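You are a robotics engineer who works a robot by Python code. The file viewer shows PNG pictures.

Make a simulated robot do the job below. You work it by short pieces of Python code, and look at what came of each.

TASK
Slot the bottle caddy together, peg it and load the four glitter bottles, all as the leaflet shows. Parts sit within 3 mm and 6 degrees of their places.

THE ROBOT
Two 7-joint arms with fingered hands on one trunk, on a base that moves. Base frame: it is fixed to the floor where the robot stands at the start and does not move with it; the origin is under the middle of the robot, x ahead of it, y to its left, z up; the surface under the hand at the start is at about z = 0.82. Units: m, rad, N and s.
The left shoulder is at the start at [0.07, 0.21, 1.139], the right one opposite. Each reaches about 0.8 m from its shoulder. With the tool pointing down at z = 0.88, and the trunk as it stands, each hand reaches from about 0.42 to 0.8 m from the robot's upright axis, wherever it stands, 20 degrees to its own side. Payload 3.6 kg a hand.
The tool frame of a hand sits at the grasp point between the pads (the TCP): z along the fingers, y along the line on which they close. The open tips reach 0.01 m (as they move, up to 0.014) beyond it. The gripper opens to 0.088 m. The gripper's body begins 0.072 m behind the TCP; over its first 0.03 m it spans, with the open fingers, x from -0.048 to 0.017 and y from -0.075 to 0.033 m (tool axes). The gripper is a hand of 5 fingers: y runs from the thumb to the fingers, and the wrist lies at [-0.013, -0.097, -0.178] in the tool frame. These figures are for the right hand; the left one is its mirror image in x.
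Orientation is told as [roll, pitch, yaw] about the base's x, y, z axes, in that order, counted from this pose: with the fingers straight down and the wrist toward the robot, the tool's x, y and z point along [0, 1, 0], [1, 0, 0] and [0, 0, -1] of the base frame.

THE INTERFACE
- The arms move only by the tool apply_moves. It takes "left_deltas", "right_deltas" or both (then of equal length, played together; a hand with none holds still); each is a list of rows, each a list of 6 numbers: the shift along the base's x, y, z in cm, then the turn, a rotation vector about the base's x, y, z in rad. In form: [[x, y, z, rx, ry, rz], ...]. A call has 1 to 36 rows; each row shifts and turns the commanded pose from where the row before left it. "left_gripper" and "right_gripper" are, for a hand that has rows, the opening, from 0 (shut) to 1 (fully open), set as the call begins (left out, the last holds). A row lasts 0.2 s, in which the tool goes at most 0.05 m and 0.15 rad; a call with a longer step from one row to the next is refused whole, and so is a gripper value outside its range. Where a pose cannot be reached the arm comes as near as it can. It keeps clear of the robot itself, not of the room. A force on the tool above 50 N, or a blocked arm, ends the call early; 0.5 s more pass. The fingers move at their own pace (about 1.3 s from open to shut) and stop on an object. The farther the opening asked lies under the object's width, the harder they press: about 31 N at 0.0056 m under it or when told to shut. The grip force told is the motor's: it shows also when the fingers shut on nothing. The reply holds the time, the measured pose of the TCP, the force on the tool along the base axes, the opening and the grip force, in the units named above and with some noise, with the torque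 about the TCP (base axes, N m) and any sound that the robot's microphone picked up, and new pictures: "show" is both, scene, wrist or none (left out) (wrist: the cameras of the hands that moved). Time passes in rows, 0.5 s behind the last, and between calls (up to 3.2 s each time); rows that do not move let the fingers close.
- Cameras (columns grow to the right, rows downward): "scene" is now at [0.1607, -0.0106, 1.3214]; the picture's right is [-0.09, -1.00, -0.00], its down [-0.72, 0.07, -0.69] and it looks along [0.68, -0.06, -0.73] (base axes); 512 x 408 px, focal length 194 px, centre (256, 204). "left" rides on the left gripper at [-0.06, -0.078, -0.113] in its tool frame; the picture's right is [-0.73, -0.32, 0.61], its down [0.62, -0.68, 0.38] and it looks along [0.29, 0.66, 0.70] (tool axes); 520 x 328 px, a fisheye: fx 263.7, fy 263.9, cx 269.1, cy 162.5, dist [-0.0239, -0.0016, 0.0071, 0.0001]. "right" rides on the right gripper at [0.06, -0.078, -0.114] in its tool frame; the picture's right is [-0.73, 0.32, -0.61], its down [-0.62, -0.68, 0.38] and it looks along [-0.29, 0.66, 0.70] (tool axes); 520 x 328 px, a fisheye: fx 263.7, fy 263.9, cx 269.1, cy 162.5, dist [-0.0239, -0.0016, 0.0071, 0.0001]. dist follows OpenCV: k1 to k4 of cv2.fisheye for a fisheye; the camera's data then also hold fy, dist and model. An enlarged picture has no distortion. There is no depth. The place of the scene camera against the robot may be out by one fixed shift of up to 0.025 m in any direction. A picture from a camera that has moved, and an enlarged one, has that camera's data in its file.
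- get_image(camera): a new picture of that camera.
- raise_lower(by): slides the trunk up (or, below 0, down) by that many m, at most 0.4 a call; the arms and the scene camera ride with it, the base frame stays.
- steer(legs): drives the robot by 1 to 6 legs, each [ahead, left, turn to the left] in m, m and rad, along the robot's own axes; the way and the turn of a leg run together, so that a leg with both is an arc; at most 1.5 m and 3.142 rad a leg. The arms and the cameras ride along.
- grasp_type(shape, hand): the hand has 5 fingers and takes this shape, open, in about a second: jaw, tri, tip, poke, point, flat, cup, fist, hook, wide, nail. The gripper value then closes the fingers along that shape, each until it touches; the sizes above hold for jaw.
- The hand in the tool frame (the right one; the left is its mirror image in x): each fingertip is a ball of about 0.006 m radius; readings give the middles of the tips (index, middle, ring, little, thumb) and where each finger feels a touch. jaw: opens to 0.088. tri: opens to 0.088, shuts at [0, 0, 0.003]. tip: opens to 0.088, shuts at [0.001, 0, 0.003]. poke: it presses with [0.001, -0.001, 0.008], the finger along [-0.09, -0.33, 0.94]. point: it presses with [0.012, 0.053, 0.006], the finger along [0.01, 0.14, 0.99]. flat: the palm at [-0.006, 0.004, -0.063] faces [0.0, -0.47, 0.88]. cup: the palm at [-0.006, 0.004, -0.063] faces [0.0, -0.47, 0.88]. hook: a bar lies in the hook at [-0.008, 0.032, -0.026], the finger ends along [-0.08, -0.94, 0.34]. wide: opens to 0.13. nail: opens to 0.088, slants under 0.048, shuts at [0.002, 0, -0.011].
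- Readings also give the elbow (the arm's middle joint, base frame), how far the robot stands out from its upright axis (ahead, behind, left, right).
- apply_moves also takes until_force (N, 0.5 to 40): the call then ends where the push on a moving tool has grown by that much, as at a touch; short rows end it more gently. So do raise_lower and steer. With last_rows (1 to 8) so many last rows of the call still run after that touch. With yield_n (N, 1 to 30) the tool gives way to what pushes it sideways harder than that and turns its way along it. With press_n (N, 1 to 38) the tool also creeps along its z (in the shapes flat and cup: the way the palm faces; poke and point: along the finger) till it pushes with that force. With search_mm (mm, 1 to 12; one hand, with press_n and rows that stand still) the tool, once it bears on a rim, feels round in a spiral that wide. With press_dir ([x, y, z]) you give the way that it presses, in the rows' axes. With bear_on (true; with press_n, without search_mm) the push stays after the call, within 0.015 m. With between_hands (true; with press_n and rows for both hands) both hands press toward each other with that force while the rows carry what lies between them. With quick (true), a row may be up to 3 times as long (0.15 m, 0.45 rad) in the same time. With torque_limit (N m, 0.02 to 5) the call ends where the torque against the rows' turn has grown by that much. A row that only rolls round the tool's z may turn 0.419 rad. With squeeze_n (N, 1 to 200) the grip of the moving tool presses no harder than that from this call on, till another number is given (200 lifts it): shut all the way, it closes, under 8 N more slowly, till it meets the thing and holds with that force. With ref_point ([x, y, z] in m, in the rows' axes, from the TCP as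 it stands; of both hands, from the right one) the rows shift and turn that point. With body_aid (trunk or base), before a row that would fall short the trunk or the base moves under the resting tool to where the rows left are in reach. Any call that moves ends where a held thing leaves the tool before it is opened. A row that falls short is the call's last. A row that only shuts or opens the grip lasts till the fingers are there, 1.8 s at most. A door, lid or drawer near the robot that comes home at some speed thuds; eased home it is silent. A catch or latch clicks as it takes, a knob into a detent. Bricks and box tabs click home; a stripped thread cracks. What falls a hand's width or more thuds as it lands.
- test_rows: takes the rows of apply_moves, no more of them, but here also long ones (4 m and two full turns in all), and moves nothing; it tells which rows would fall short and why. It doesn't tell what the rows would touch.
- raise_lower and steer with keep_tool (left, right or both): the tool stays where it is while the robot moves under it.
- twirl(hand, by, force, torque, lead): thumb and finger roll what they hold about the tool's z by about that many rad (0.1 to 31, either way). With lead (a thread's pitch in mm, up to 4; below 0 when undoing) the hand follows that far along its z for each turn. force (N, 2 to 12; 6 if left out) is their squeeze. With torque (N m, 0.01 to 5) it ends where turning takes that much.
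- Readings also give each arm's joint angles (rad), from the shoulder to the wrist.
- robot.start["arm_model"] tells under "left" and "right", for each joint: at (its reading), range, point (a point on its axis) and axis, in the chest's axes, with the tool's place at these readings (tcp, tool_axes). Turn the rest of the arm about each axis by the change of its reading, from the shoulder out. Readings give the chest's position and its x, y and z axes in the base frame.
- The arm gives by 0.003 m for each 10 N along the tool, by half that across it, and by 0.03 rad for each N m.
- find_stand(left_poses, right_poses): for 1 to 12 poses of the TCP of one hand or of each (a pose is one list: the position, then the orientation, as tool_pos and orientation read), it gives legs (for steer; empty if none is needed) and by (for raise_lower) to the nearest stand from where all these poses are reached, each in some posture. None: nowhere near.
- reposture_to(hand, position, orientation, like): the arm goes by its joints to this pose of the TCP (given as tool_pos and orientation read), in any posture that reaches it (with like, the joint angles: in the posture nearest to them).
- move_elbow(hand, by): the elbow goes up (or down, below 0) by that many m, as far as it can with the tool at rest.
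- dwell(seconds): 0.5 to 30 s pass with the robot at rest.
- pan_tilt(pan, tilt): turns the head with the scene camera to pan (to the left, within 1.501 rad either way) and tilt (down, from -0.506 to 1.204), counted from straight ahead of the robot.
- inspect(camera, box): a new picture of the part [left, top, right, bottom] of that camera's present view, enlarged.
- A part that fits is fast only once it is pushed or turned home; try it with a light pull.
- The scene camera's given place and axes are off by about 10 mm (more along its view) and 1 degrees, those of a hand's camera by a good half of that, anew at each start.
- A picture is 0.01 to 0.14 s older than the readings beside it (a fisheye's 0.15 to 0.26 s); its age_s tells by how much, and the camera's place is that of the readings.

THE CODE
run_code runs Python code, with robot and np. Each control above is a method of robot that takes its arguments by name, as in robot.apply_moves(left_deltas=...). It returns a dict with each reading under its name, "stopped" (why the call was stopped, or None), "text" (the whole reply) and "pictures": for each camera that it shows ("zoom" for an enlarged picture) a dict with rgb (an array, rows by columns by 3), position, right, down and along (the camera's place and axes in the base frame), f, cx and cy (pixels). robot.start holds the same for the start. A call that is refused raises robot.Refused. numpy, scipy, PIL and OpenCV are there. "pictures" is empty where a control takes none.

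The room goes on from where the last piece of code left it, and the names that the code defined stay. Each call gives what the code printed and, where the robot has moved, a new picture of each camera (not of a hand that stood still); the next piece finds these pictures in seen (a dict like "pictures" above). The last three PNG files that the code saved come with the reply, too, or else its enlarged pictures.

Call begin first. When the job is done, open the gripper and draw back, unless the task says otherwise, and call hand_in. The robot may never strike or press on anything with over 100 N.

Request:
begin()

```text
The code runs in /workdir/runs/start0.
time: 0.0
left_tool_pos: [0.5611, 0.0917, 1.1274]
left_orientation: [-0.001, 0.001, 0.001]
left_force: [0.0, -0.4, 0.1]
left_wrist_torque: [-0.01, -0.02, -0.01]
left_finger_gap: 0.0877
left_gripper_force: 0.0
left_shape: jaw
left_fingertips: [[-0.0052, 0.0486, 0.0019], [0.0085, 0.0506, 0.0029], [0.0228, 0.0502, -0.0002], [0.0368, 0.0477, -0.0159], [0.0004, -0.0502, 0.0001]]
left_joint angles: [2.04, 0.578, -1.655, 1.7, 1.398, -1.412, 1.143]
left_elbow: [0.314, 0.3535, 1.26]
right_tool_pos: [0.4844, -0.2967, 1.1421]
right_orientation: [0.0, 0.0, -0.001]
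right_force: [0.3, -1.0, 0.7]
right_wrist_torque: [-0.01, 0.0, -0.02]
right_finger_gap: 0.0876
right_gripper_force: 0.0
right_shape: jaw
right_fingertips: [[0.005, 0.0496, 0.001], [-0.0091, 0.0504, 0.0032], [-0.0227, 0.05, 0.0], [-0.036, 0.0479, -0.0164], [-0.0004, -0.0499, 0.0003]]
right_joint angles: [-0.101, 2.32, 0.29, 1.983, 1.918, -0.853, 0.677]
right_elbow: [0.1212, -0.4289, 1.3474]
trunk travel left (down, up): [-0.675, 0.265]
robot x, y, heading: [-0.0009, 0.0016, 0.001]
stands out: [0.625, 0.267, 0.418, 0.508]
chest position: [0.0035, 0.0002, 1.1391]
chest axes: [[1.0, 0.0, -0.0025], [0.0, 1.0, 0.0006], [0.0025, -0.0006, 1.0]]
head pan, tilt: [-0.091, 0.81]
at 0 s; pictures: scene, right, left
```

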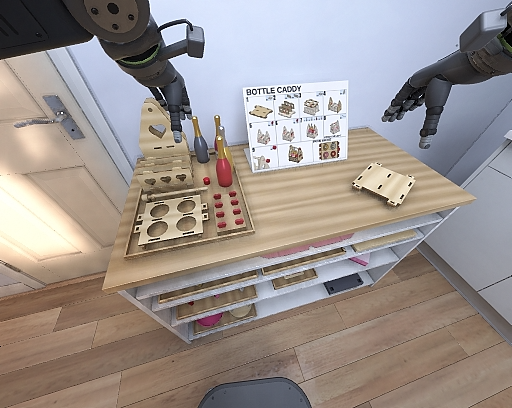

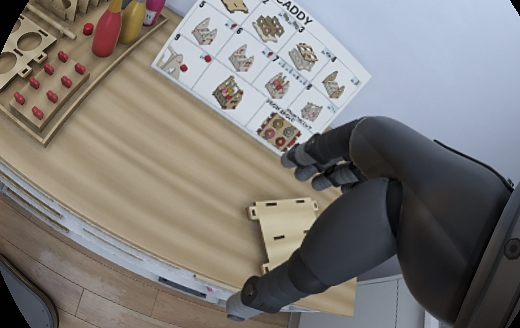

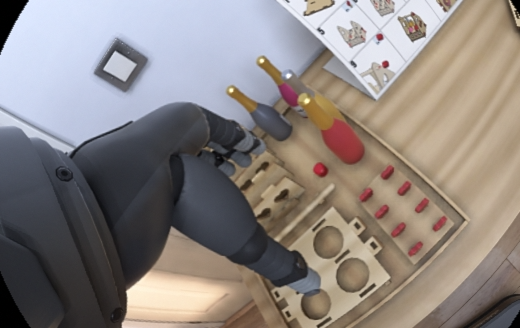

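```python
from PIL import Image
import json
print(robot.start.keys())
r=robot.inspect(camera="scene", box=[236,74,356,180])
print(r['pictures']['zoom']['rgb'].shape, {k:v for k,v in r['pictures']['zoom'].items() if k!='rgb'})
r=robot.inspect(camera="scene", box=[115,90,265,270])
r=robot.inspect(camera="scene", box=[340,150,430,220])
```

```text
dict_keys(['stopped', 'text', 'time', 'left_tool_pos', 'left_orientation', 'left_force', 'left_wrist_torque', 'left_finger_gap', 'left_gripper_force', 'left_shape', 'left_fingertips', 'left_joint angles', 'left_elbow', 'right_tool_pos', 'right_orientation', 'right_force', 'right_wrist_torque', 'right_finger_gap', 'right_gripper_force', 'right_shape', 'right_fingertips', 'right_joint angles', 'right_elbow', 'trunk travel left (down, up)', 'robot x, y, heading', 'stands out', 'chest position', 'chest axes', 'head pan, tilt', 'pictures', 'arm_model'])
(408, 512, 3) {'position': array([ 0.1607, -0.0106,  1.3214]), 'right': array([-9.080e-02, -9.959e-01, -4.000e-04]), 'down': array([-0.7234,  0.0662, -0.6873]), 'along': array([ 0.6845, -0.0621, -0.7264]), 'f': 746.2, 'cx': 102.0, 'cy': 500.4, 'age_s': 0.025}
at 0 s; pictures: 002_zoom.png, 003_zoom.png, 004_zoom.png
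```

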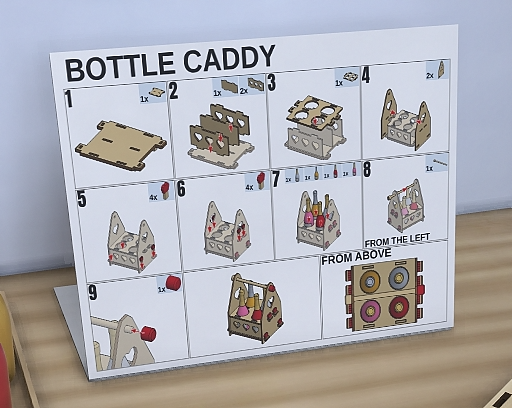

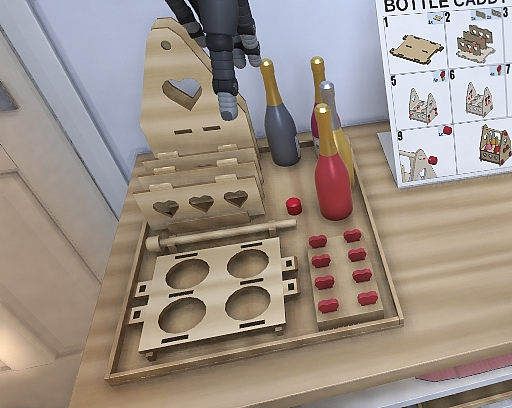

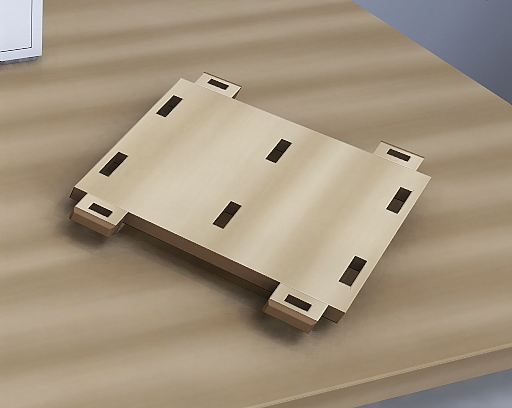

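```python
def zoom(cam, box):
    r=robot.inspect(camera=cam, box=[int(b) for b in box])
    return r['pictures']['zoom']
def save(p,name,scale=2):
    a=p['rgb'] if isinstance(p,dict) else p
    im=Image.fromarray(a)
    if scale!=1: im=im.resize((int(im.width*scale),int(im.height*scale)),Image.LANCZOS)
    im.save(name)
save(zoom('scene',[243,88,303,128]),'a.png')
save(zoom('scene',[293,84,353,124]),'b.png')
save(zoom('scene',[245,113,305,153]),'c.png')
```

```text
at 0 s; pictures: a.png, b.png, c.png
```

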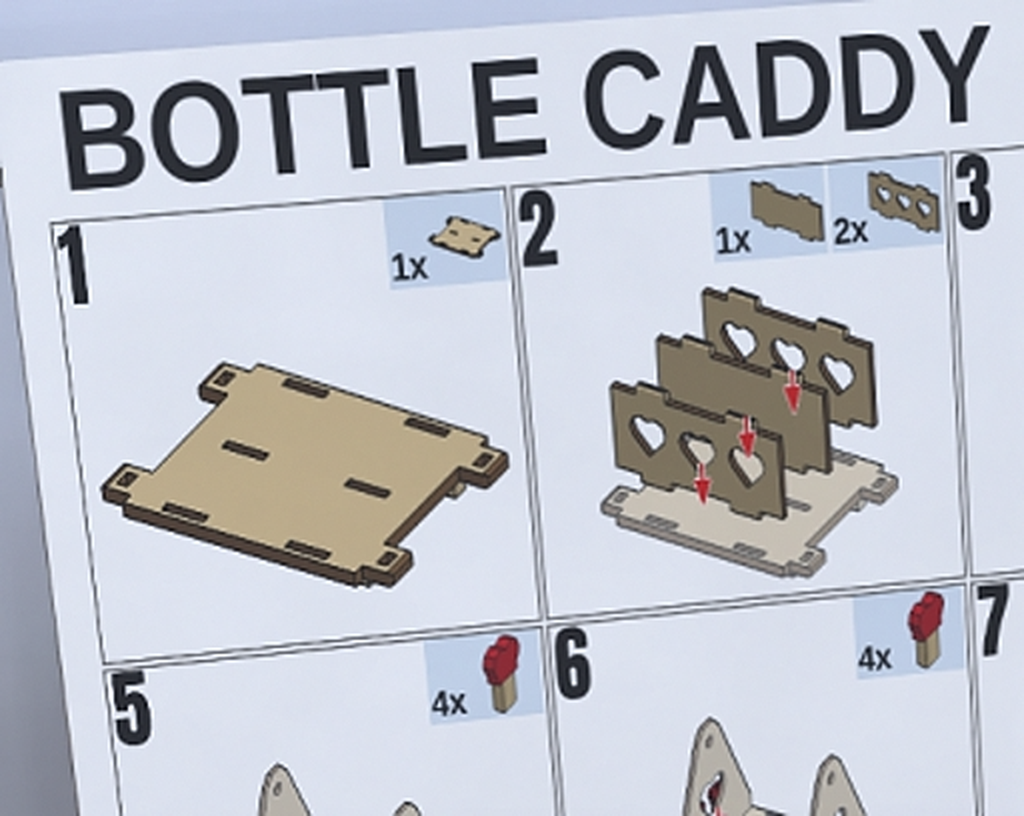

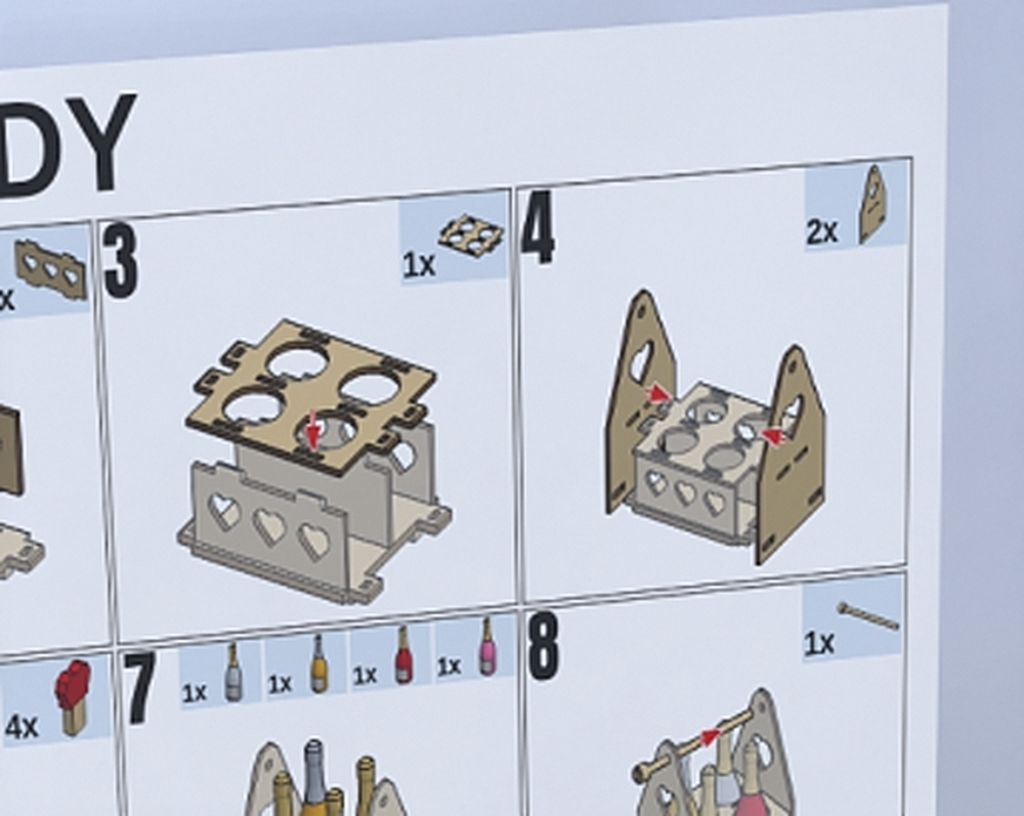

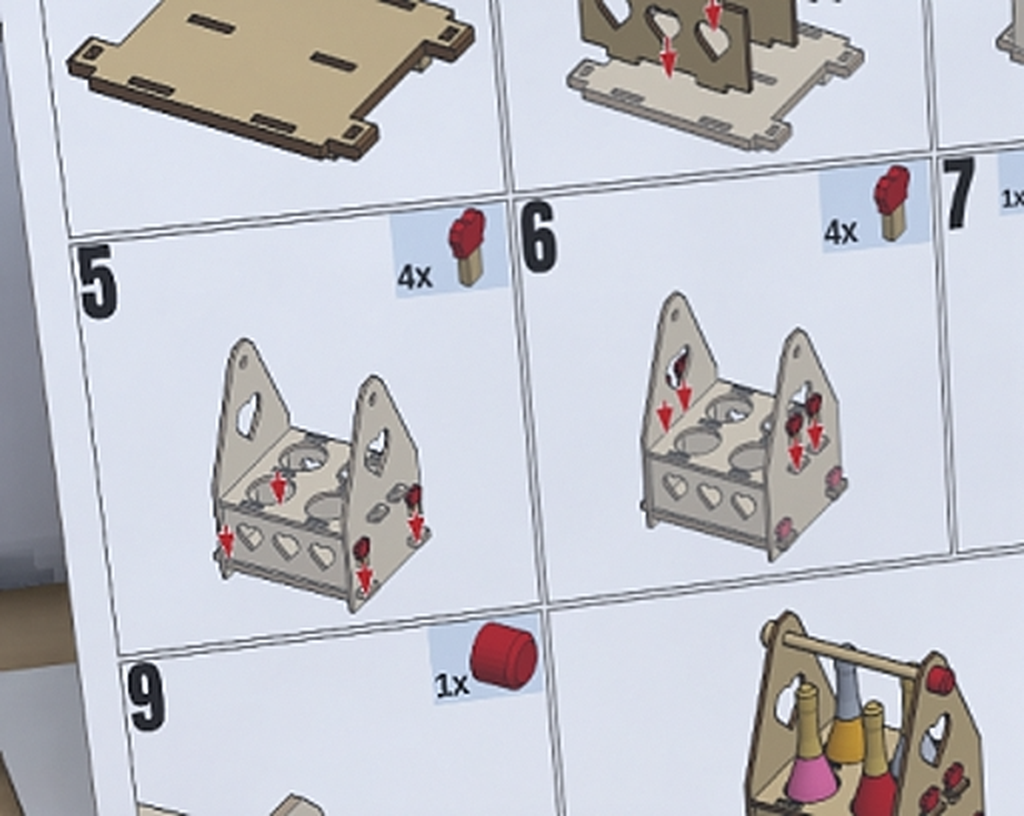

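```python
save(zoom('scene',[293,108,353,148]),'a.png')
save(zoom('scene',[247,136,307,176]),'b.png')
save(zoom('scene',[293,128,353,168]),'c.png')
```

```text
at 0 s; pictures: a.png, b.png, c.png
```

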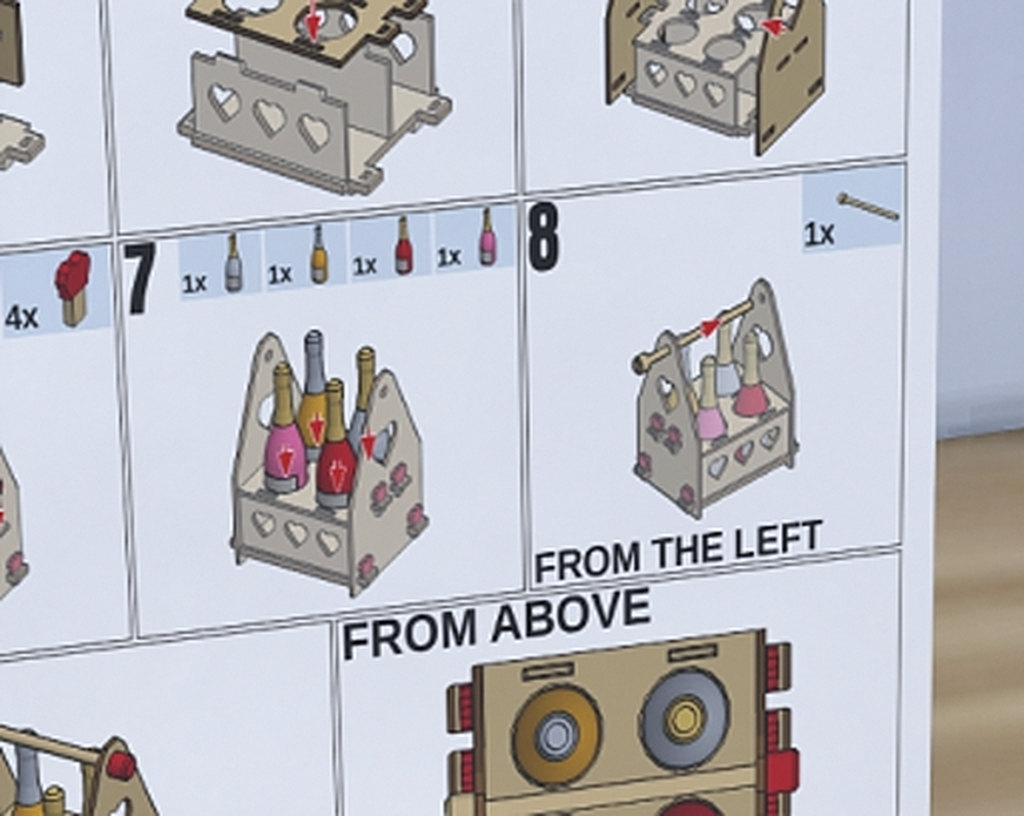

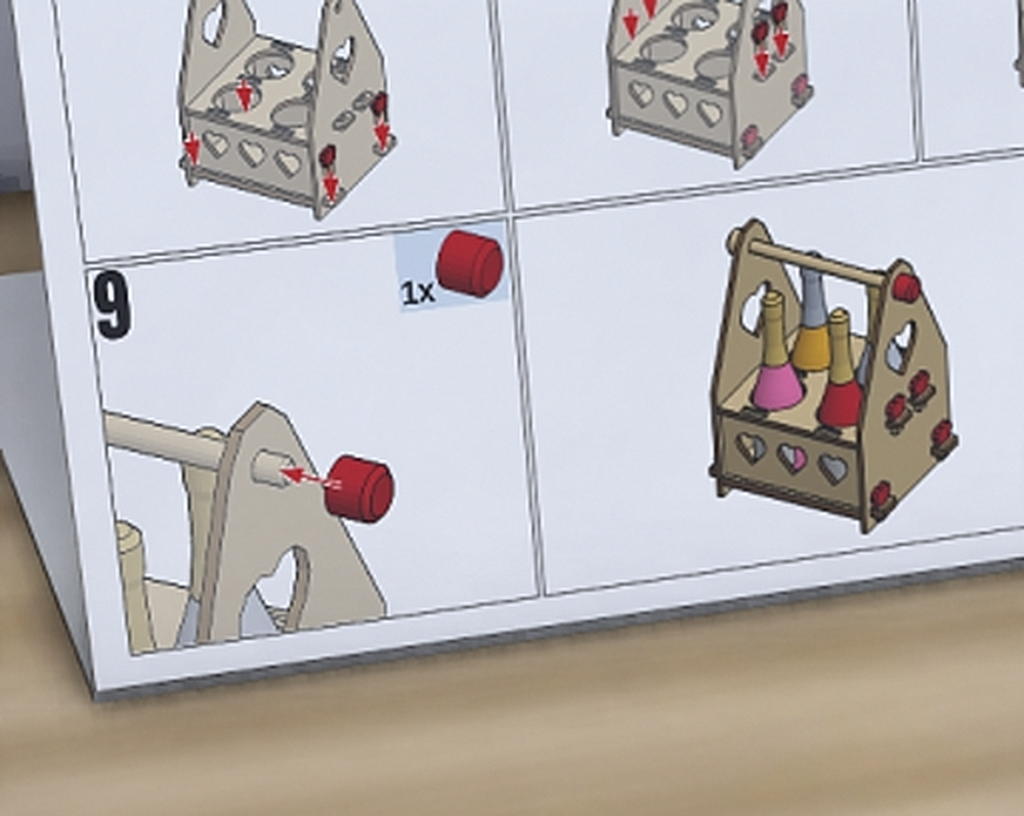

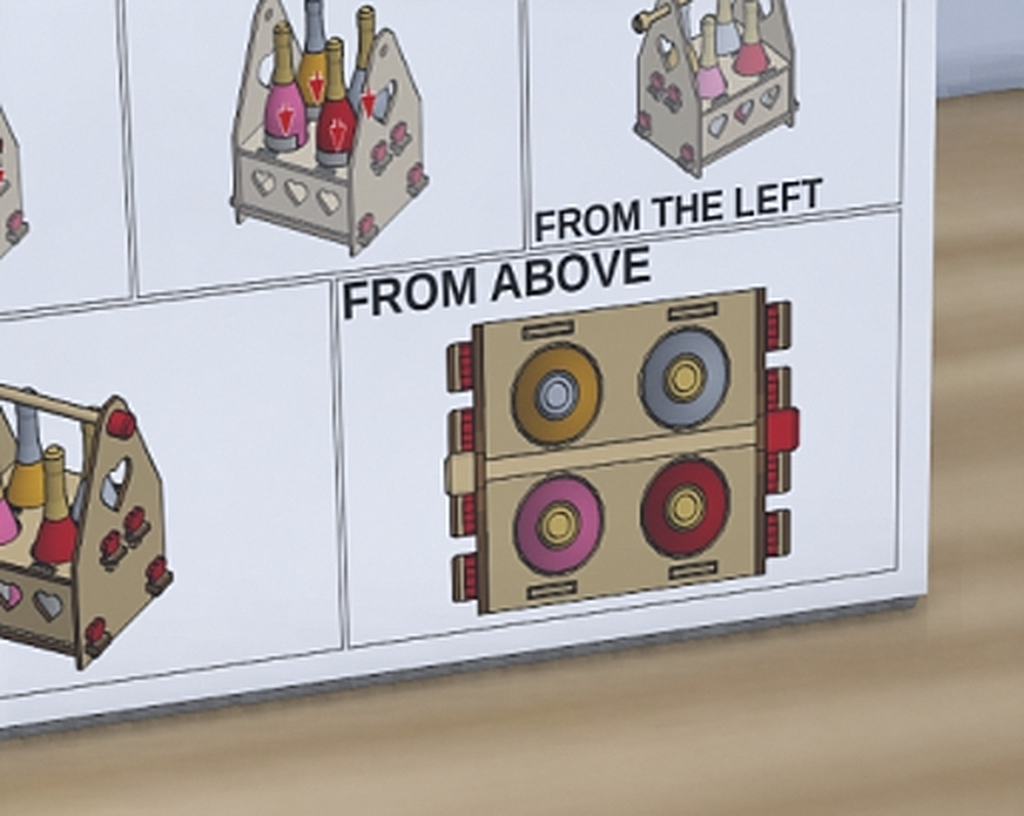

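```python
save(zoom('scene',[125,92,215,164]),'a.png')
save(zoom('scene',[125,145,215,217]),'b.png')
save(zoom('scene',[125,180,225,260]),'c.png')
print(robot.start['arm_model'])
```

```text
{'left': {'at': [2.03994, 0.5784, -1.65457, 1.69995, 1.39783, -1.41232, 1.14232], 'range': [[-1.15192, 2.96706], [-0.40143, 2.56563], [-2.56563, 2.56563], [0.03491, 2.51327], [-2.86234, 2.86234], [-1.41372, 1.41372], [-3.00197, 3.00197]], 'point': [[0.0671, 0.143, 0.0002], [0.0671, 0.211, 0.0002], [0.1358, 0.2613, 0.0352], [0.3112, 0.3544, 0.1219], [0.3741, 0.2834, 0.1449], [0.4578, 0.1056, 0.1693], [0.4911, 0.1056, 0.1255]], 'axis': [[0.0, -1.0, 0.0006], [-0.4543, 0.0005, 0.8908], [-0.746, -0.5469, -0.3801], [0.412, 0.0695, -0.9085], [-0.4228, 0.8978, -0.1231], [-0.7241, -0.4164, -0.5498], [-0.6047, 0.0001, 0.7964]], 'slides': [False, False, False, False, False, False, False], 'tcp': [0.5553, 0.093, -0.0081], 'tool_axes': [[-0.0008, 1.0, -0.0007], [1.0, 0.0008, 0.0036], [0.0036, -0.0007, -1.0]]}, 'right': {'at': [-0.10123, 2.32024, 0.29025, 1.98304, 1.91847, -0.85312, 0.67684], 'range': [[-1.15192, 2.96706], [-0.40143, 2.56563], [-2.56563, 2.56563], [0.03491, 2.51327], [-2.86234, 2.86234], [-1.41372, 1.41372], [-3.00197, 3.00197]], 'point': [[0.0671, -0.1417, 0.0004], [0.0671, -0.2096, 0.0004], [0.0733, -0.2769, 0.0629], [0.116, -0.4284, 0.2119], [0.2099, -0.4016, 0.2157], [0.3813, -0.3082, 0.1825], [0.4146, -0.3082, 0.1388]], 'axis': [[0.0, -1.0, 0.0006], [-0.9951, 0.0001, 0.0985], [0.0671, -0.7316, 0.6784], [-0.2156, 0.6532, 0.7258], [0.8656, 0.4718, -0.1675], [0.4983, -0.7793, 0.38], [0.6061, -0.0003, -0.7954]], 'slides': [False, False, False, False, False, False, False], 'tcp': [0.4791, -0.2957, 0.0052], 'tool_axes': [[-0.0001, 1.0, -0.0004], [1.0, 0.0001, 0.0053], [0.0053, -0.0004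, -1.0]]}}
at 0 s; pictures: a.png, b.png, c.png
```

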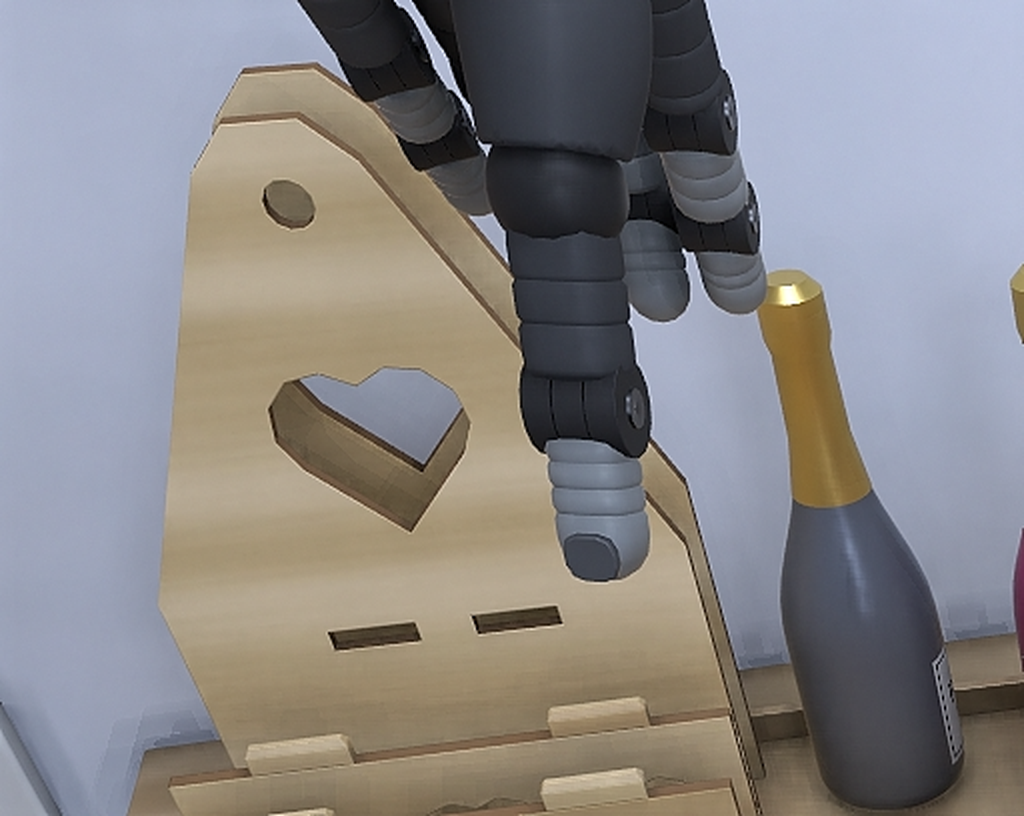

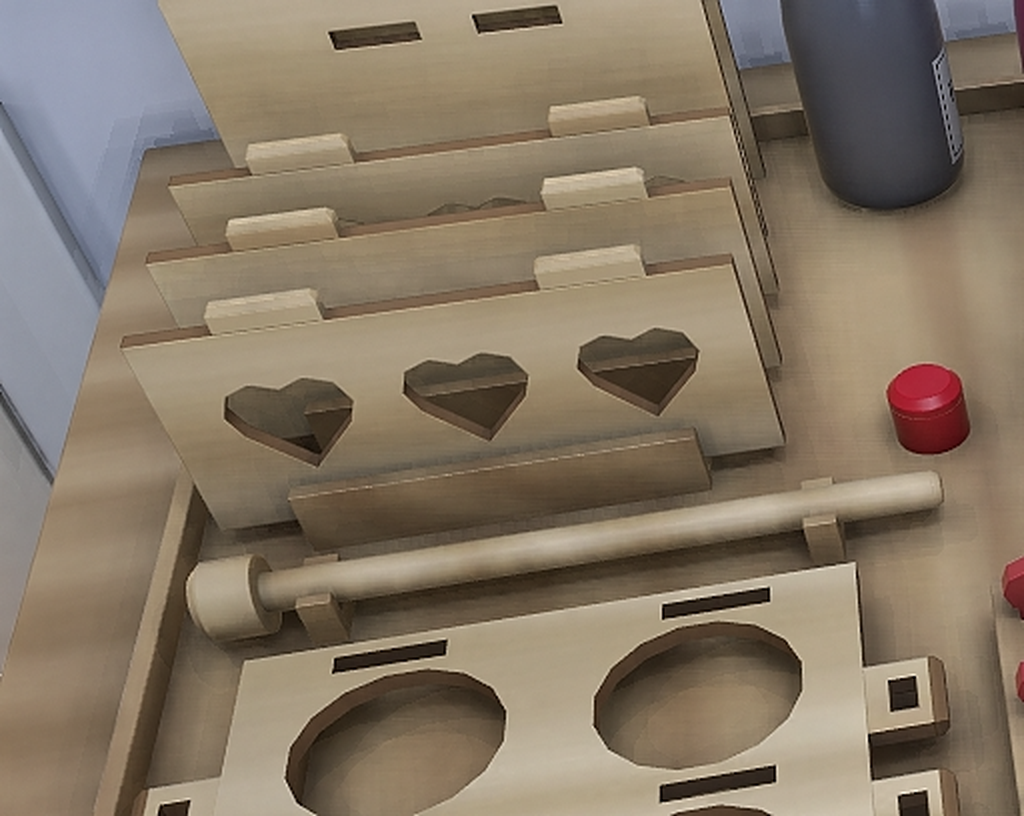

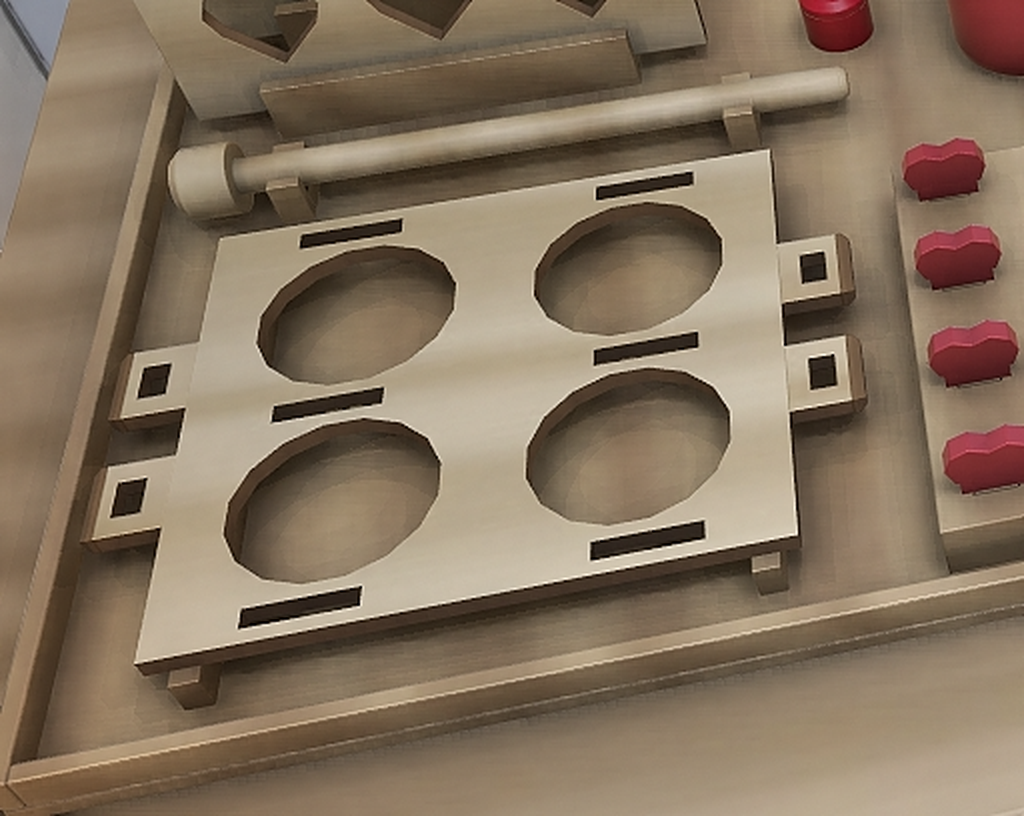

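```python
import cv2
from scipy.spatial.transform import Rotation as Rot
from scipy.optimize import least_squares
np.set_printoptions(precision=4,suppress=True,linewidth=160)
def camR(p): 
    return np.array([p['right'],p['down'],p['along']]).T
def ray(p,u,v):
    R=camR(p)
    if p.get('model') and p.get('dist') is not None:
        K=np.array([[p['f'],0,p['cx']],[0,p.get('fy',p['f']),p['cy']],[0,0,1.]])
        x=cv2.fisheye.undistortPoints(np.array([[[u,v]]],float),K,np.array(p['dist'],float))[0,0]
        d=np.array([x[0],x[1],1])
    else:
        d=np.array([(u-p['cx'])/p['f'],(v-p['cy'])/p.get('fy',p['f']),1])
    d=R@d
    return np.array(p['position'],float),d/np.linalg.norm(d)
def onz(p,u,v,z):
    o,d=ray(p,u,v); return o+d*(z-o[2])/d[2]
S0=robot.start['pictures']['scene']
for k,v in robot.start['pictures'].items(): print(k,{a:b for a,b in v.items() if a!='rgb'})
for n,uv in dict(tabFL=(103,291),tabFR=(477,198),tabBR=(366,127),trayFL=(125,258),trayFR=(255,232),base=(383,183),deck=(172,219),pegs=(229,210),cap=(207,181),red=(225,184),grey=(203,160),leafL=(252,173),leafR=(347,160),wall=(168,190)).items():
    print(n,onz(S0,*uv,0.82))
```

```text
scene {'position': array([ 0.1607, -0.0106,  1.3214]), 'right': array([-0.0908, -0.9959, -0.0004]), 'down': array([-0.7234,  0.0662, -0.6873]), 'along': array([ 0.6845, -0.0621, -0.7264]), 'f': 193.9, 'cx': 256.0, 'cy': 204.0, 'age_s': 0.025}
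right {'position': array([ 0.4066, -0.2374,  1.2536]), 'right': array([ 0.3228, -0.7273,  0.6057]), 'down': array([-0.6813, -0.6227, -0.3847]), 'along': array([ 0.6569, -0.2884, -0.6966]), 'f': 263.7, 'cx': 269.1, 'cy': 162.5, 'fy': 263.9, 'dist': array([-0.0239, -0.0016,  0.0071,  0.0001]), 'model': 'fisheye', 'age_s': 0.178}
left {'position': array([0.4848, 0.032 , 1.2397]), 'right': array([-0.3228, -0.7263, -0.607 ]), 'down': array([-0.6828,  0.6227, -0.382 ]), 'along': array([ 0.6553,  0.2912, -0.6969]), 'f': 263.7, 'cx': 269.1, 'cy': 162.5, 'fy': 263.9, 'dist': array([-0.0239, -0.0016,  0.0071,  0.0001]), 'model': 'fisheye', 'age_s': 0.205}
tabFL [0.3699 0.3546 0.82  ]
tabFR [ 0.5895 -0.8628  0.82  ]
tabBR [ 1.1777 -0.7327  0.82  ]
trayFL [0.4582 0.3332 0.82  ]
trayFR [ 0.5132 -0.0394  0.82  ]
base [ 0.7014 -0.5653  0.82  ]
deck [0.5904 0.2303 0.82  ]
pegs [0.6132 0.0421 0.82  ]
cap [0.7776 0.1307 0.82  ]
red [0.7525 0.0585 0.82  ]
grey [0.9286 0.1609 0.82  ]
leafL [ 0.813 -0.053  0.82 ]
leafR [ 0.869  -0.4891  0.82  ]
wall [0.7372 0.2748 0.82  ]
at 0 s; pictures: none, as the robot has not moved
```

```python
import time
R0=np.array([[0,1,0],[1,0,0],[0,0,-1.]]).T
def Rof(o): return Rot.from_euler('xyz',o).as_matrix()@R0
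def oof(R): return Rot.from_matrix(R@R0.T).as_euler('xyz')
t0=time.time()
for i in range(6):
    r=robot.dwell(seconds=0.5)
    g=robot.get_image(camera='right')
    print(r['time'],r['right_tool_pos'],r['right_orientation'],r['left_tool_pos'],r['robot x, y, heading'],g['pictures']['right']['position'],g['pictures']['right']['along'])
print(time.time()-t0)
print(g.keys()); print(r['text'])
```

```text
0.5 [0.4848, -0.2963, 1.1422] [0.001, 0.002, -0.001] [0.5614, 0.0921, 1.1276] [-0.0009, 0.0016, 0.001] [ 0.4074 -0.2362  1.2544] [ 0.6552 -0.2872 -0.6987]
1.0 [0.4848, -0.2963, 1.1423] [0.001, 0.0, -0.001] [0.5614, 0.092, 1.1278] [-0.0009, 0.0016, 0.001] [ 0.4073 -0.2362  1.2545] [ 0.6554 -0.2871 -0.6985]
1.5 [0.4848, -0.2963, 1.1423] [0.001, 0.0, -0.001] [0.5614, 0.092, 1.1277] [-0.0009, 0.0016, 0.001] [ 0.4073 -0.2362  1.2545] [ 0.6555 -0.287  -0.6985]
2.0 [0.4848, -0.2963, 1.1423] [0.001, 0.0, -0.001] [0.5614, 0.092, 1.1277] [-0.0009, 0.0016, 0.001] [ 0.4073 -0.2362  1.2545] [ 0.6554 -0.2871 -0.6985]
2.5 [0.4848, -0.2963, 1.1423] [0.001, 0.0, -0.001] [0.5614, 0.0921, 1.1277] [-0.0009, 0.0016, 0.001] [ 0.4073 -0.2362  1.2545] [ 0.6554 -0.2871 -0.6986]
3.1 [0.4848, -0.2963, 1.1423] [0.001, 0.0, -0.001] [0.5614, 0.0921, 1.1277] [-0.0009, 0.0016, 0.001] [ 0.4073 -0.2362  1.2545] [ 0.6554 -0.2871 -0.6985]
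12.890727758407593
dict_keys(['stopped', 'text', 'taken', 'pictures'])
time: 3.1
left_tool_pos: [0.5614, 0.0921, 1.1277]
left_orientation: [0.0, 0.001, 0.001]
left_force: [0.2, -0.5, -0.6]
left_mean force: [-0.16, 0.28, 0.04]
left_wrist_torque: [-0.01, -0.04, 0.02]
left_finger_gap: 0.0877
left_gripper_force: 0.0
left_shape: jaw
left_fingertips: [[-0.0052, 0.0486, 0.0019], [0.0085, 0.0506, 0.0029], [0.0228, 0.0502, -0.0002], [0.0368, 0.0477, -0.0159], [0.0004, -0.0502, 0.0001]]
left_joint angles: [2.04, 0.578, -1.655, 1.696, 1.4, -1.414, 1.14]
left_elbow: [0.314, 0.3535, 1.26]
right_tool_pos: [0.4848, -0.2963, 1.1423]
right_orientation: [0.001, 0.0, -0.001]
right_force: [-0.1, -0.6, 0.1]
right_mean force: [0.04, 0.25, 0.26]
right_wrist_torque: [0.02, 0.0, -0.03]
right_finger_gap: 0.0876
right_gripper_force: 0.1
right_shape: jaw
right_fingertips: [[0.005, 0.0496, 0.001], [-0.0091, 0.0504, 0.0032], [-0.0227, 0.05, 0.0], [-0.036, 0.0479, -0.0164], [-0.0004, -0.0499, 0.0003]]
right_joint angles: [-0.103, 2.321, 0.293, 1.981, 1.922, -0.853, 0.675]
right_elbow: [0.1183, -0.4281, 1.3496]
trunk travel left (down, up): [-0.675, 0.265]
robot x, y, heading: [-0.0009, 0.0016, 0.001]
stands out: [0.625, 0.267, 0.418, 0.508]
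chest position: [0.0035, 0.0002, 1.1391]
chest axes: [[1.0, 0.0, -0.0025], [0.0, 1.0, 0.0006], [0.0025, -0.0006, 1.0]]
head pan, tilt: [-0.091, 0.81]
at 3 s; pictures: scene
```

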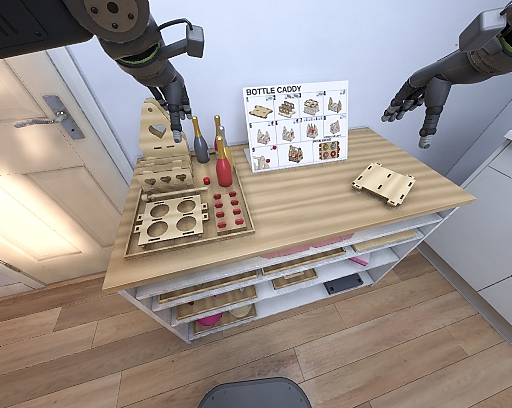

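```python
open('/workdir/runs/start0/lib.py','w').write('''
import numpy as np, cv2, pickle, time
from PIL import Image, ImageDraw
from scipy.spatial.transform import Rotation as Rot
from scipy.optimize import least_squares
''')
ST={}
LOG=[]
def upd(r,verbose=False):
    for k,v in r.items():
        if k not in('pictures','text'): ST[k]=v
    ST['text']=r['text']
    if r.get('stopped'): print('STOPPED:',r['stopped'])
    for line in r['text'].split('\n'):
        k=line.split(':')[0]
        if not (k.startswith('left_') or k.startswith('right_') or k in('time','trunk travel left (down, up)','robot x, y, heading','stands out','chest position','chest axes','head pan, tilt')): print('  >>',line)
        elif ('sound' in k or 'touch' in k) and verbose: print('  >>',line)
    return r
upd(r)
def pose(h): return np.array(ST[h+'_tool_pos'],float),Rof(ST[h+'_orientation'])
def rows_between(p0,Ra,p1,Rb,step=0.045,astep=0.13,nmin=1):
    dp=np.array(p1)-p0; rv=Rot.from_matrix(Rb@Ra.T).as_rotvec()
    n=int(max(nmin,np.ceil(np.linalg.norm(dp)/step),np.ceil(np.linalg.norm(rv)/astep)))
    return [list(dp*100/n)+list(rv/n) for _ in range(n)]
def status(h):
    print(h,'pos',np.array(ST[h+'_tool_pos']),'ori',np.round(np.degrees(ST[h+'_orientation']),1),'F',ST[h+'_force'],'T',ST[h+'_wrist_torque'],'gap',ST[h+'_finger_gap'],'grip',ST[h+'_gripper_force'])
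def mv(h,rows,grip=None,**kw):
    a={h+'_deltas':[[float(x) for x in row] for row in rows]}
    if grip is not None: a[h+'_gripper']=float(grip)
    return upd(robot.apply_moves(**a,**kw))
def test(h,p1,Rb):
    p0,Ra=pose(h)
    rows=rows_between(p0,Ra,p1,Rb)
    r=robot.test_rows(**{h+'_deltas':[[float(x) for x in row] for row in rows[:36]]})
    return r
z=zoom('scene',[340,150,430,220])
for n,uv in dict(c1=(181,79),c2=(431,176),c3=(345,311),c4=(75,186),s1=(170,106),s2=(114,163),s3=(279,151),s4=(227,214),s5=(399,200),s6=(353,270),t1=(218,84),t2=(398,154),t3=(298,301),t4=(100,210)).items():
    print(n,onz(z,*uv,0.838))
r=test('right',[0.55,-0.5,1.05],Rof([0,0,-0.3])); print(r)
```

```text
c1 [ 0.8119 -0.5686  0.838 ]
c2 [ 0.687  -0.6816  0.838 ]
c3 [ 0.5718 -0.5467  0.838 ]
c4 [ 0.6991 -0.435   0.838 ]
s1 [ 0.78   -0.5435  0.838 ]
s2 [ 0.7203 -0.4725  0.838 ]
s3 [ 0.7225 -0.5935  0.838 ]
s4 [ 0.6625 -0.5223  0.838 ]
s5 [ 0.6654 -0.644   0.838 ]
s6 [ 0.6049 -0.573   0.838 ]
t1 [ 0.8031 -0.593   0.838 ]
t2 [ 0.7117 -0.6743  0.838 ]
t3 [ 0.5824 -0.5233  0.838 ]
t4 [ 0.6739 -0.4408  0.838 ]
{'stopped': None, 'text': 'every row is in reach\nright fingertips at the last pose, as now bent (base frame): [[0.597, -0.509, 1.048], [0.594, -0.523, 1.047], [0.59, -0.536, 1.05], [0.584, -0.548, 1.066], [0.501, -0.485, 1.049]]', 'every row is in reach': '', 'right fingertips at the last pose, as now bent (base frame)': [[0.597, -0.509, 1.048], [0.594, -0.523, 1.047], [0.59, -0.536, 1.05], [0.584, -0.548, 1.066], [0.501, -0.485, 1.049]], 'pictures': {}}
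at 3 s; pictures: scene, 027_zoom.png
```

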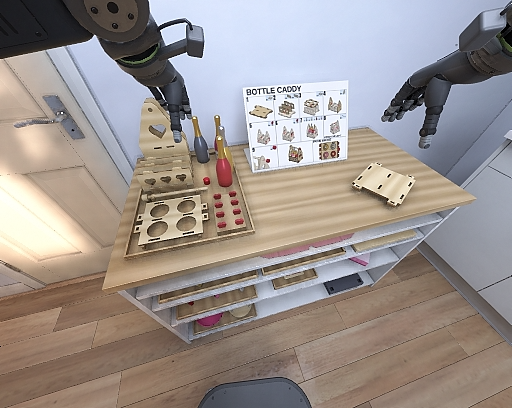

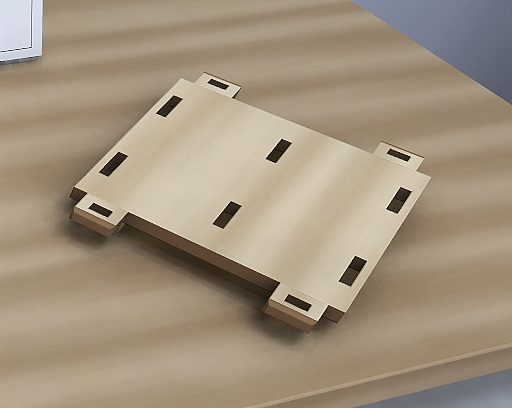

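```python
VIEWS=[]
def look(pan,tilt):
    r=upd(robot.pan_tilt(pan=float(pan),tilt=float(tilt)))
    return r['pictures']['scene']
a=look(-0.9,1.0); save(a,'a.png',1.5)
b=look(0.7,1.0); save(b,'b.png',1.5)
c=look(0,1.2); save(c,'c.png',1.5)
for p in (a,b,c): print(p['position'],p['along'])
```

```text
[ 0.11   -0.0724  1.3026] [ 0.3332 -0.4226 -0.8429]
[0.1231 0.0581 1.3026] [ 0.4108  0.3484 -0.8425]
[ 0.1236 -0.0009  1.2863] [ 0.3588  0.     -0.9334]
at 8 s; pictures: scene, a.png, b.png, c.png
```

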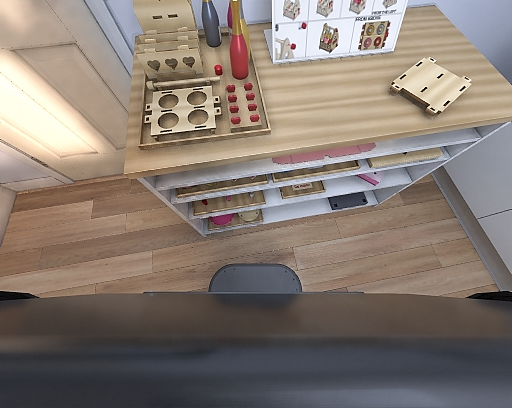

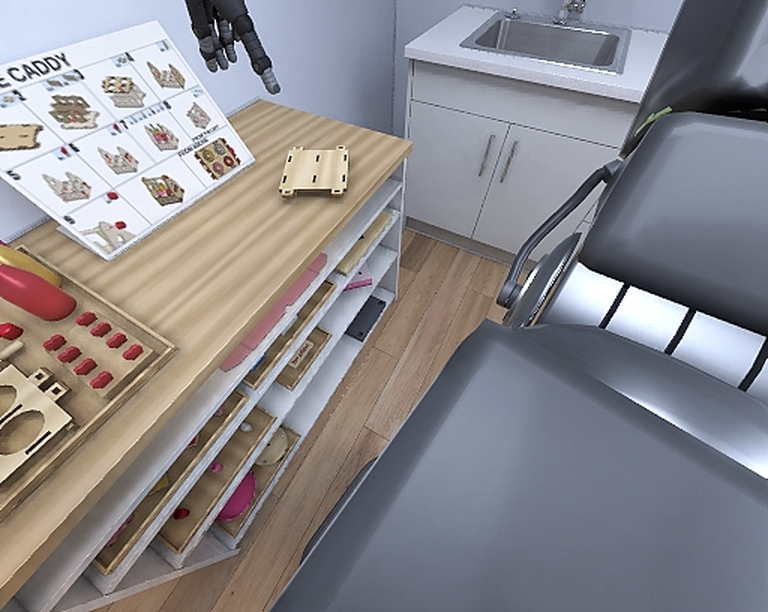

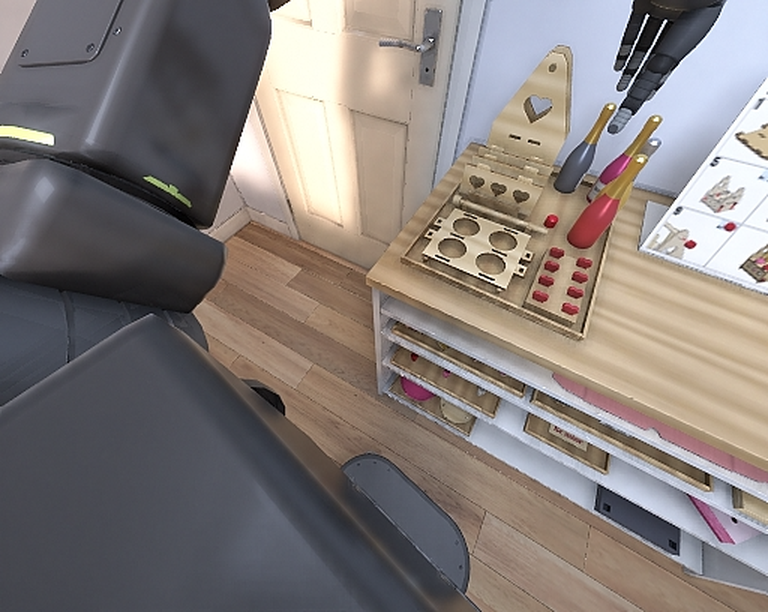

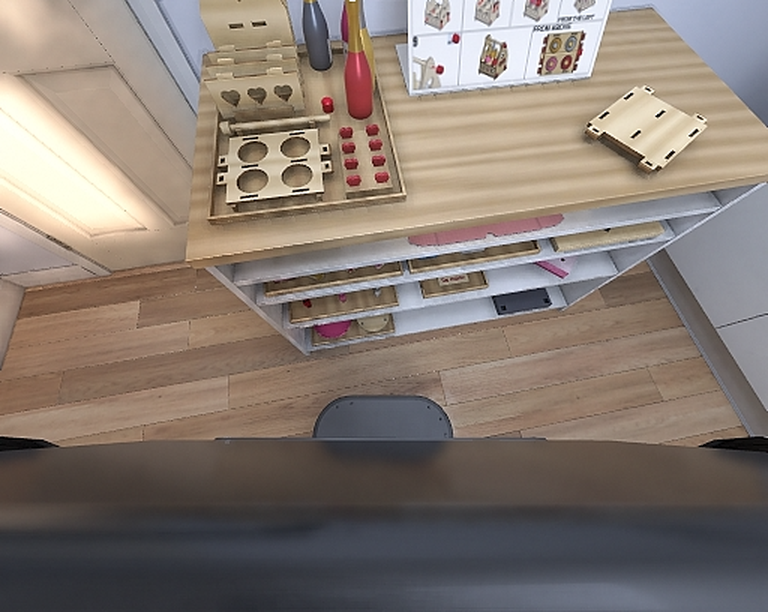

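```python
for n,uv in dict(cabA=(650/1.5,262/1.5),cabB=(760/1.5,455/1.5),shelfL=(308/1.5,355/1.5),shelfR=(566/1.5,310/1.5),door=(25/1.5,288/1.5),door2=(190/1.5,268/1.5)).items(): print(n,onz(c,*uv,0))
print('robot front',onz(c,383/1.5,395/1.5,0.25))
print('sink top',onz(a,405/1.5,50/1.5,0.88),onz(a,640/1.5,95/1.5,0.88))
AM=robot.start['arm_model']
def fk_chest(h,q,allp=False):
    m=AM[h]; T=np.eye(4); pts=[]
    for i in range(7):
        ax=np.array(m['axis'][i]); ax=ax/np.linalg.norm(ax); pt=np.array(m['point'][i])
        pts.append(T[:3,:3]@pt+T[:3,3])
        Ri=Rot.from_rotvec(ax*(q[i]-m['at'][i])).as_matrix()
        Ti=np.eye(4); Ti[:3,:3]=Ri; Ti[:3,3]=pt-Ri@pt
        T=T@Ti
    p=T[:3,:3]@np.array(m['tcp'])+T[:3,3]; R=T[:3,:3]@np.array(m['tool_axes']).T
    return (p,R,np.array(pts)) if allp else (p,R)
def chest(): return np.array(ST['chest position']),np.array(ST['chest axes']).T
def ik(h,p,R,q0=None,ch=None,w=0.002):
    cp,cR=chest() if ch is None else ch
    pc=cR.T@(np.array(p)-cp); Rc=cR.T@R
    rg=np.array(AM[h]['range']); lo,hi=rg[:,0]+0.02,rg[:,1]-0.02
    q0=np.clip(np.array(ST[h+'_joint angles'] if q0 is None else q0),lo+1e-3,hi-1e-3)
    def f(q):
        a,B=fk_chest(h,q)
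        return np.r_[(a-pc),0.2*Rot.from_matrix(B@Rc.T).as_rotvec(),w*(q-q0)]
    s=least_squares(f,q0,bounds=(lo,hi),max_nfev=60)
    e=s.fun
    return s.x,np.linalg.norm(e[:3]),np.linalg.norm(e[3:6])/0.2
for h in('left','right'):
    p,R,pts=fk_chest(h,ST[h+'_joint angles'],True); cp,cR=chest(); print(cp+cR@p,ST[h+'_tool_pos'],oof(cR@R)); print(pts@cR.T+cp)
```

```text
cabA [ 0.8527 -1.3386  0.    ]
cabB [-0.016  -1.4873  0.    ]
shelfL [0.385  0.3377 0.    ]
shelfR [ 0.5964 -0.8583  0.    ]
door [0.7147 1.7428 0.    ]
door2 [0.8229 0.967  0.    ]
robot front [0.1963 0.003  0.25  ]
sink top [ 0.9548 -1.2725  0.88  ] [ 0.1322 -1.429   0.88  ]
[0.5589 0.0929 1.1291] [0.5612, 0.0914, 1.1272] [0.0025 0.0008 0.0004]
[[0.0706 0.1432 1.1392]
 [0.0706 0.2112 1.1393]
 [0.1395 0.2613 1.1741]
 [0.3154 0.3539 1.2603]
 [0.3784 0.2828 1.283 ]
 [0.4621 0.105  1.3069]
 [0.4953 0.1051 1.263 ]]
[ 0.483  -0.2947  1.1435] [0.4848, -0.2963, 1.1423] [ 0.0021 -0.0028  0.0015]
[[ 0.0706 -0.1415  1.1392]
 [ 0.0706 -0.2094  1.1392]
 [ 0.0771 -0.2767  1.2017]
 [ 0.1204 -0.4281  1.3506]
 [ 0.2143 -0.4013  1.3543]
 [ 0.3856 -0.3078  1.321 ]
 [ 0.4188 -0.3076  1.2772]]
at 8 s; pictures: none, as the robot has not moved
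```

```python
def base(): return np.array(ST['robot x, y, heading'],float)
def drive(x,y,th,**kw):
    b=base(); d=np.array([x-b[0],y-b[1]]); dth=th-b[2]
    # constant body twist (arc)
    c,s=np.cos(b[2]),np.sin(b[2]); l=np.array([c*d[0]+s*d[1],-s*d[0]+c*d[1]])
    if abs(dth)>1e-4:
        V=np.array([[np.sin(dth),-(1-np.cos(dth))],[1-np.cos(dth),np.sin(dth)]])/dth
        l=np.linalg.solve(V,l)
    r=upd(robot.steer(legs=[[float(l[0]),float(l[1]),float(dth)]],**kw))
    print('base',base(),'asked',np.array([x,y,th]))
    return r
def goto(h,p,R=None,grip=None,step=0.045,astep=0.13,fix=0,quiet=False,**kw):
    p0,Ra=pose(h); R=Ra if R is None else R
    rows=rows_between(p0,Ra,p,R,step,astep)
    for i in range(0,len(rows),36):
        r=mv(h,rows[i:i+36],grip,**kw)
        if r['stopped']: break
    for k in range(fix):
        if r['stopped']: break
        p0,Ra=pose(h)
        if np.linalg.norm(p0-p)<0.0003 and np.linalg.norm(Rot.from_matrix(R@Ra.T).as_rotvec())<0.003: break
        r=mv(h,rows_between(p0,Ra,p,R,step,astep),**kw)
    p0,Ra=pose(h)
    if not quiet: print(h,'at',p0,np.round(np.degrees(oof(Ra)),1),'err mm',np.round((p0-p)*1e3,1),'deg',round(np.degrees(np.linalg.norm(Rot.from_matrix(R@Ra.T).as_rotvec())),2),'F',ST[h+'_force'],'q',ST[h+'_joint angles'])
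    return r
def D(*a): return Rof(np.radians(a))
look(0,0.75)
r=drive(0.13,-0.39,np.radians(10.2))
print(r['text'])
```

```text
base [ 0.1332 -0.3903  0.182 ] asked [ 0.13  -0.39   0.178]
time: 12.2
left_tool_pos: [0.666, -0.1997, 1.1274]
left_orientation: [-0.002, 0.0, 0.181]
left_force: [0.5, 0.2, 0.7]
left_wrist_torque: [-0.04, 0.03, 0.0]
left_finger_gap: 0.0877
left_gripper_force: 0.0
left_shape: jaw
left_fingertips: [[-0.0052, 0.0486, 0.0019], [0.0085, 0.0506, 0.0029], [0.0228, 0.0502, -0.0002], [0.0368, 0.0477, -0.0159], [0.0004, -0.0502, 0.0001]]
left_joint angles: [2.04, 0.579, -1.655, 1.7, 1.398, -1.414, 1.141]
left_elbow: [0.3772, 0.0111, 1.2571]
right_tool_pos: [0.6598, -0.5955, 1.1422]
right_orientation: [-0.002, 0.0, 0.18]
right_force: [0.4, 1.0, -0.7]
right_wrist_torque: [0.0, 0.02, 0.01]
right_finger_gap: 0.0876
right_gripper_force: 0.1
right_shape: jaw
right_fingertips: [[0.005, 0.0496, 0.001], [-0.0091, 0.0504, 0.0032], [-0.0227, 0.05, 0.0], [-0.036, 0.0479, -0.0164], [-0.0004, -0.0499, 0.0003]]
right_joint angles: [-0.099, 2.321, 0.291, 1.984, 1.92, -0.855, 0.677]
right_elbow: [0.325, -0.7959, 1.351]
trunk travel left (down, up): [-0.675, 0.265]
robot x, y, heading: [0.1332, -0.3903, 0.182]
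stands out: [0.625, 0.267, 0.42, 0.506]
chest position: [0.1328, -0.3925, 1.1394]
chest axes: [[0.9838, 0.179, -0.0023], [-0.179, 0.9839, -0.0011], [0.0021, 0.0015, 1.0]]
head pan, tilt: [-0.002, 0.752]
at 12 s; pictures: scene, right, left
```

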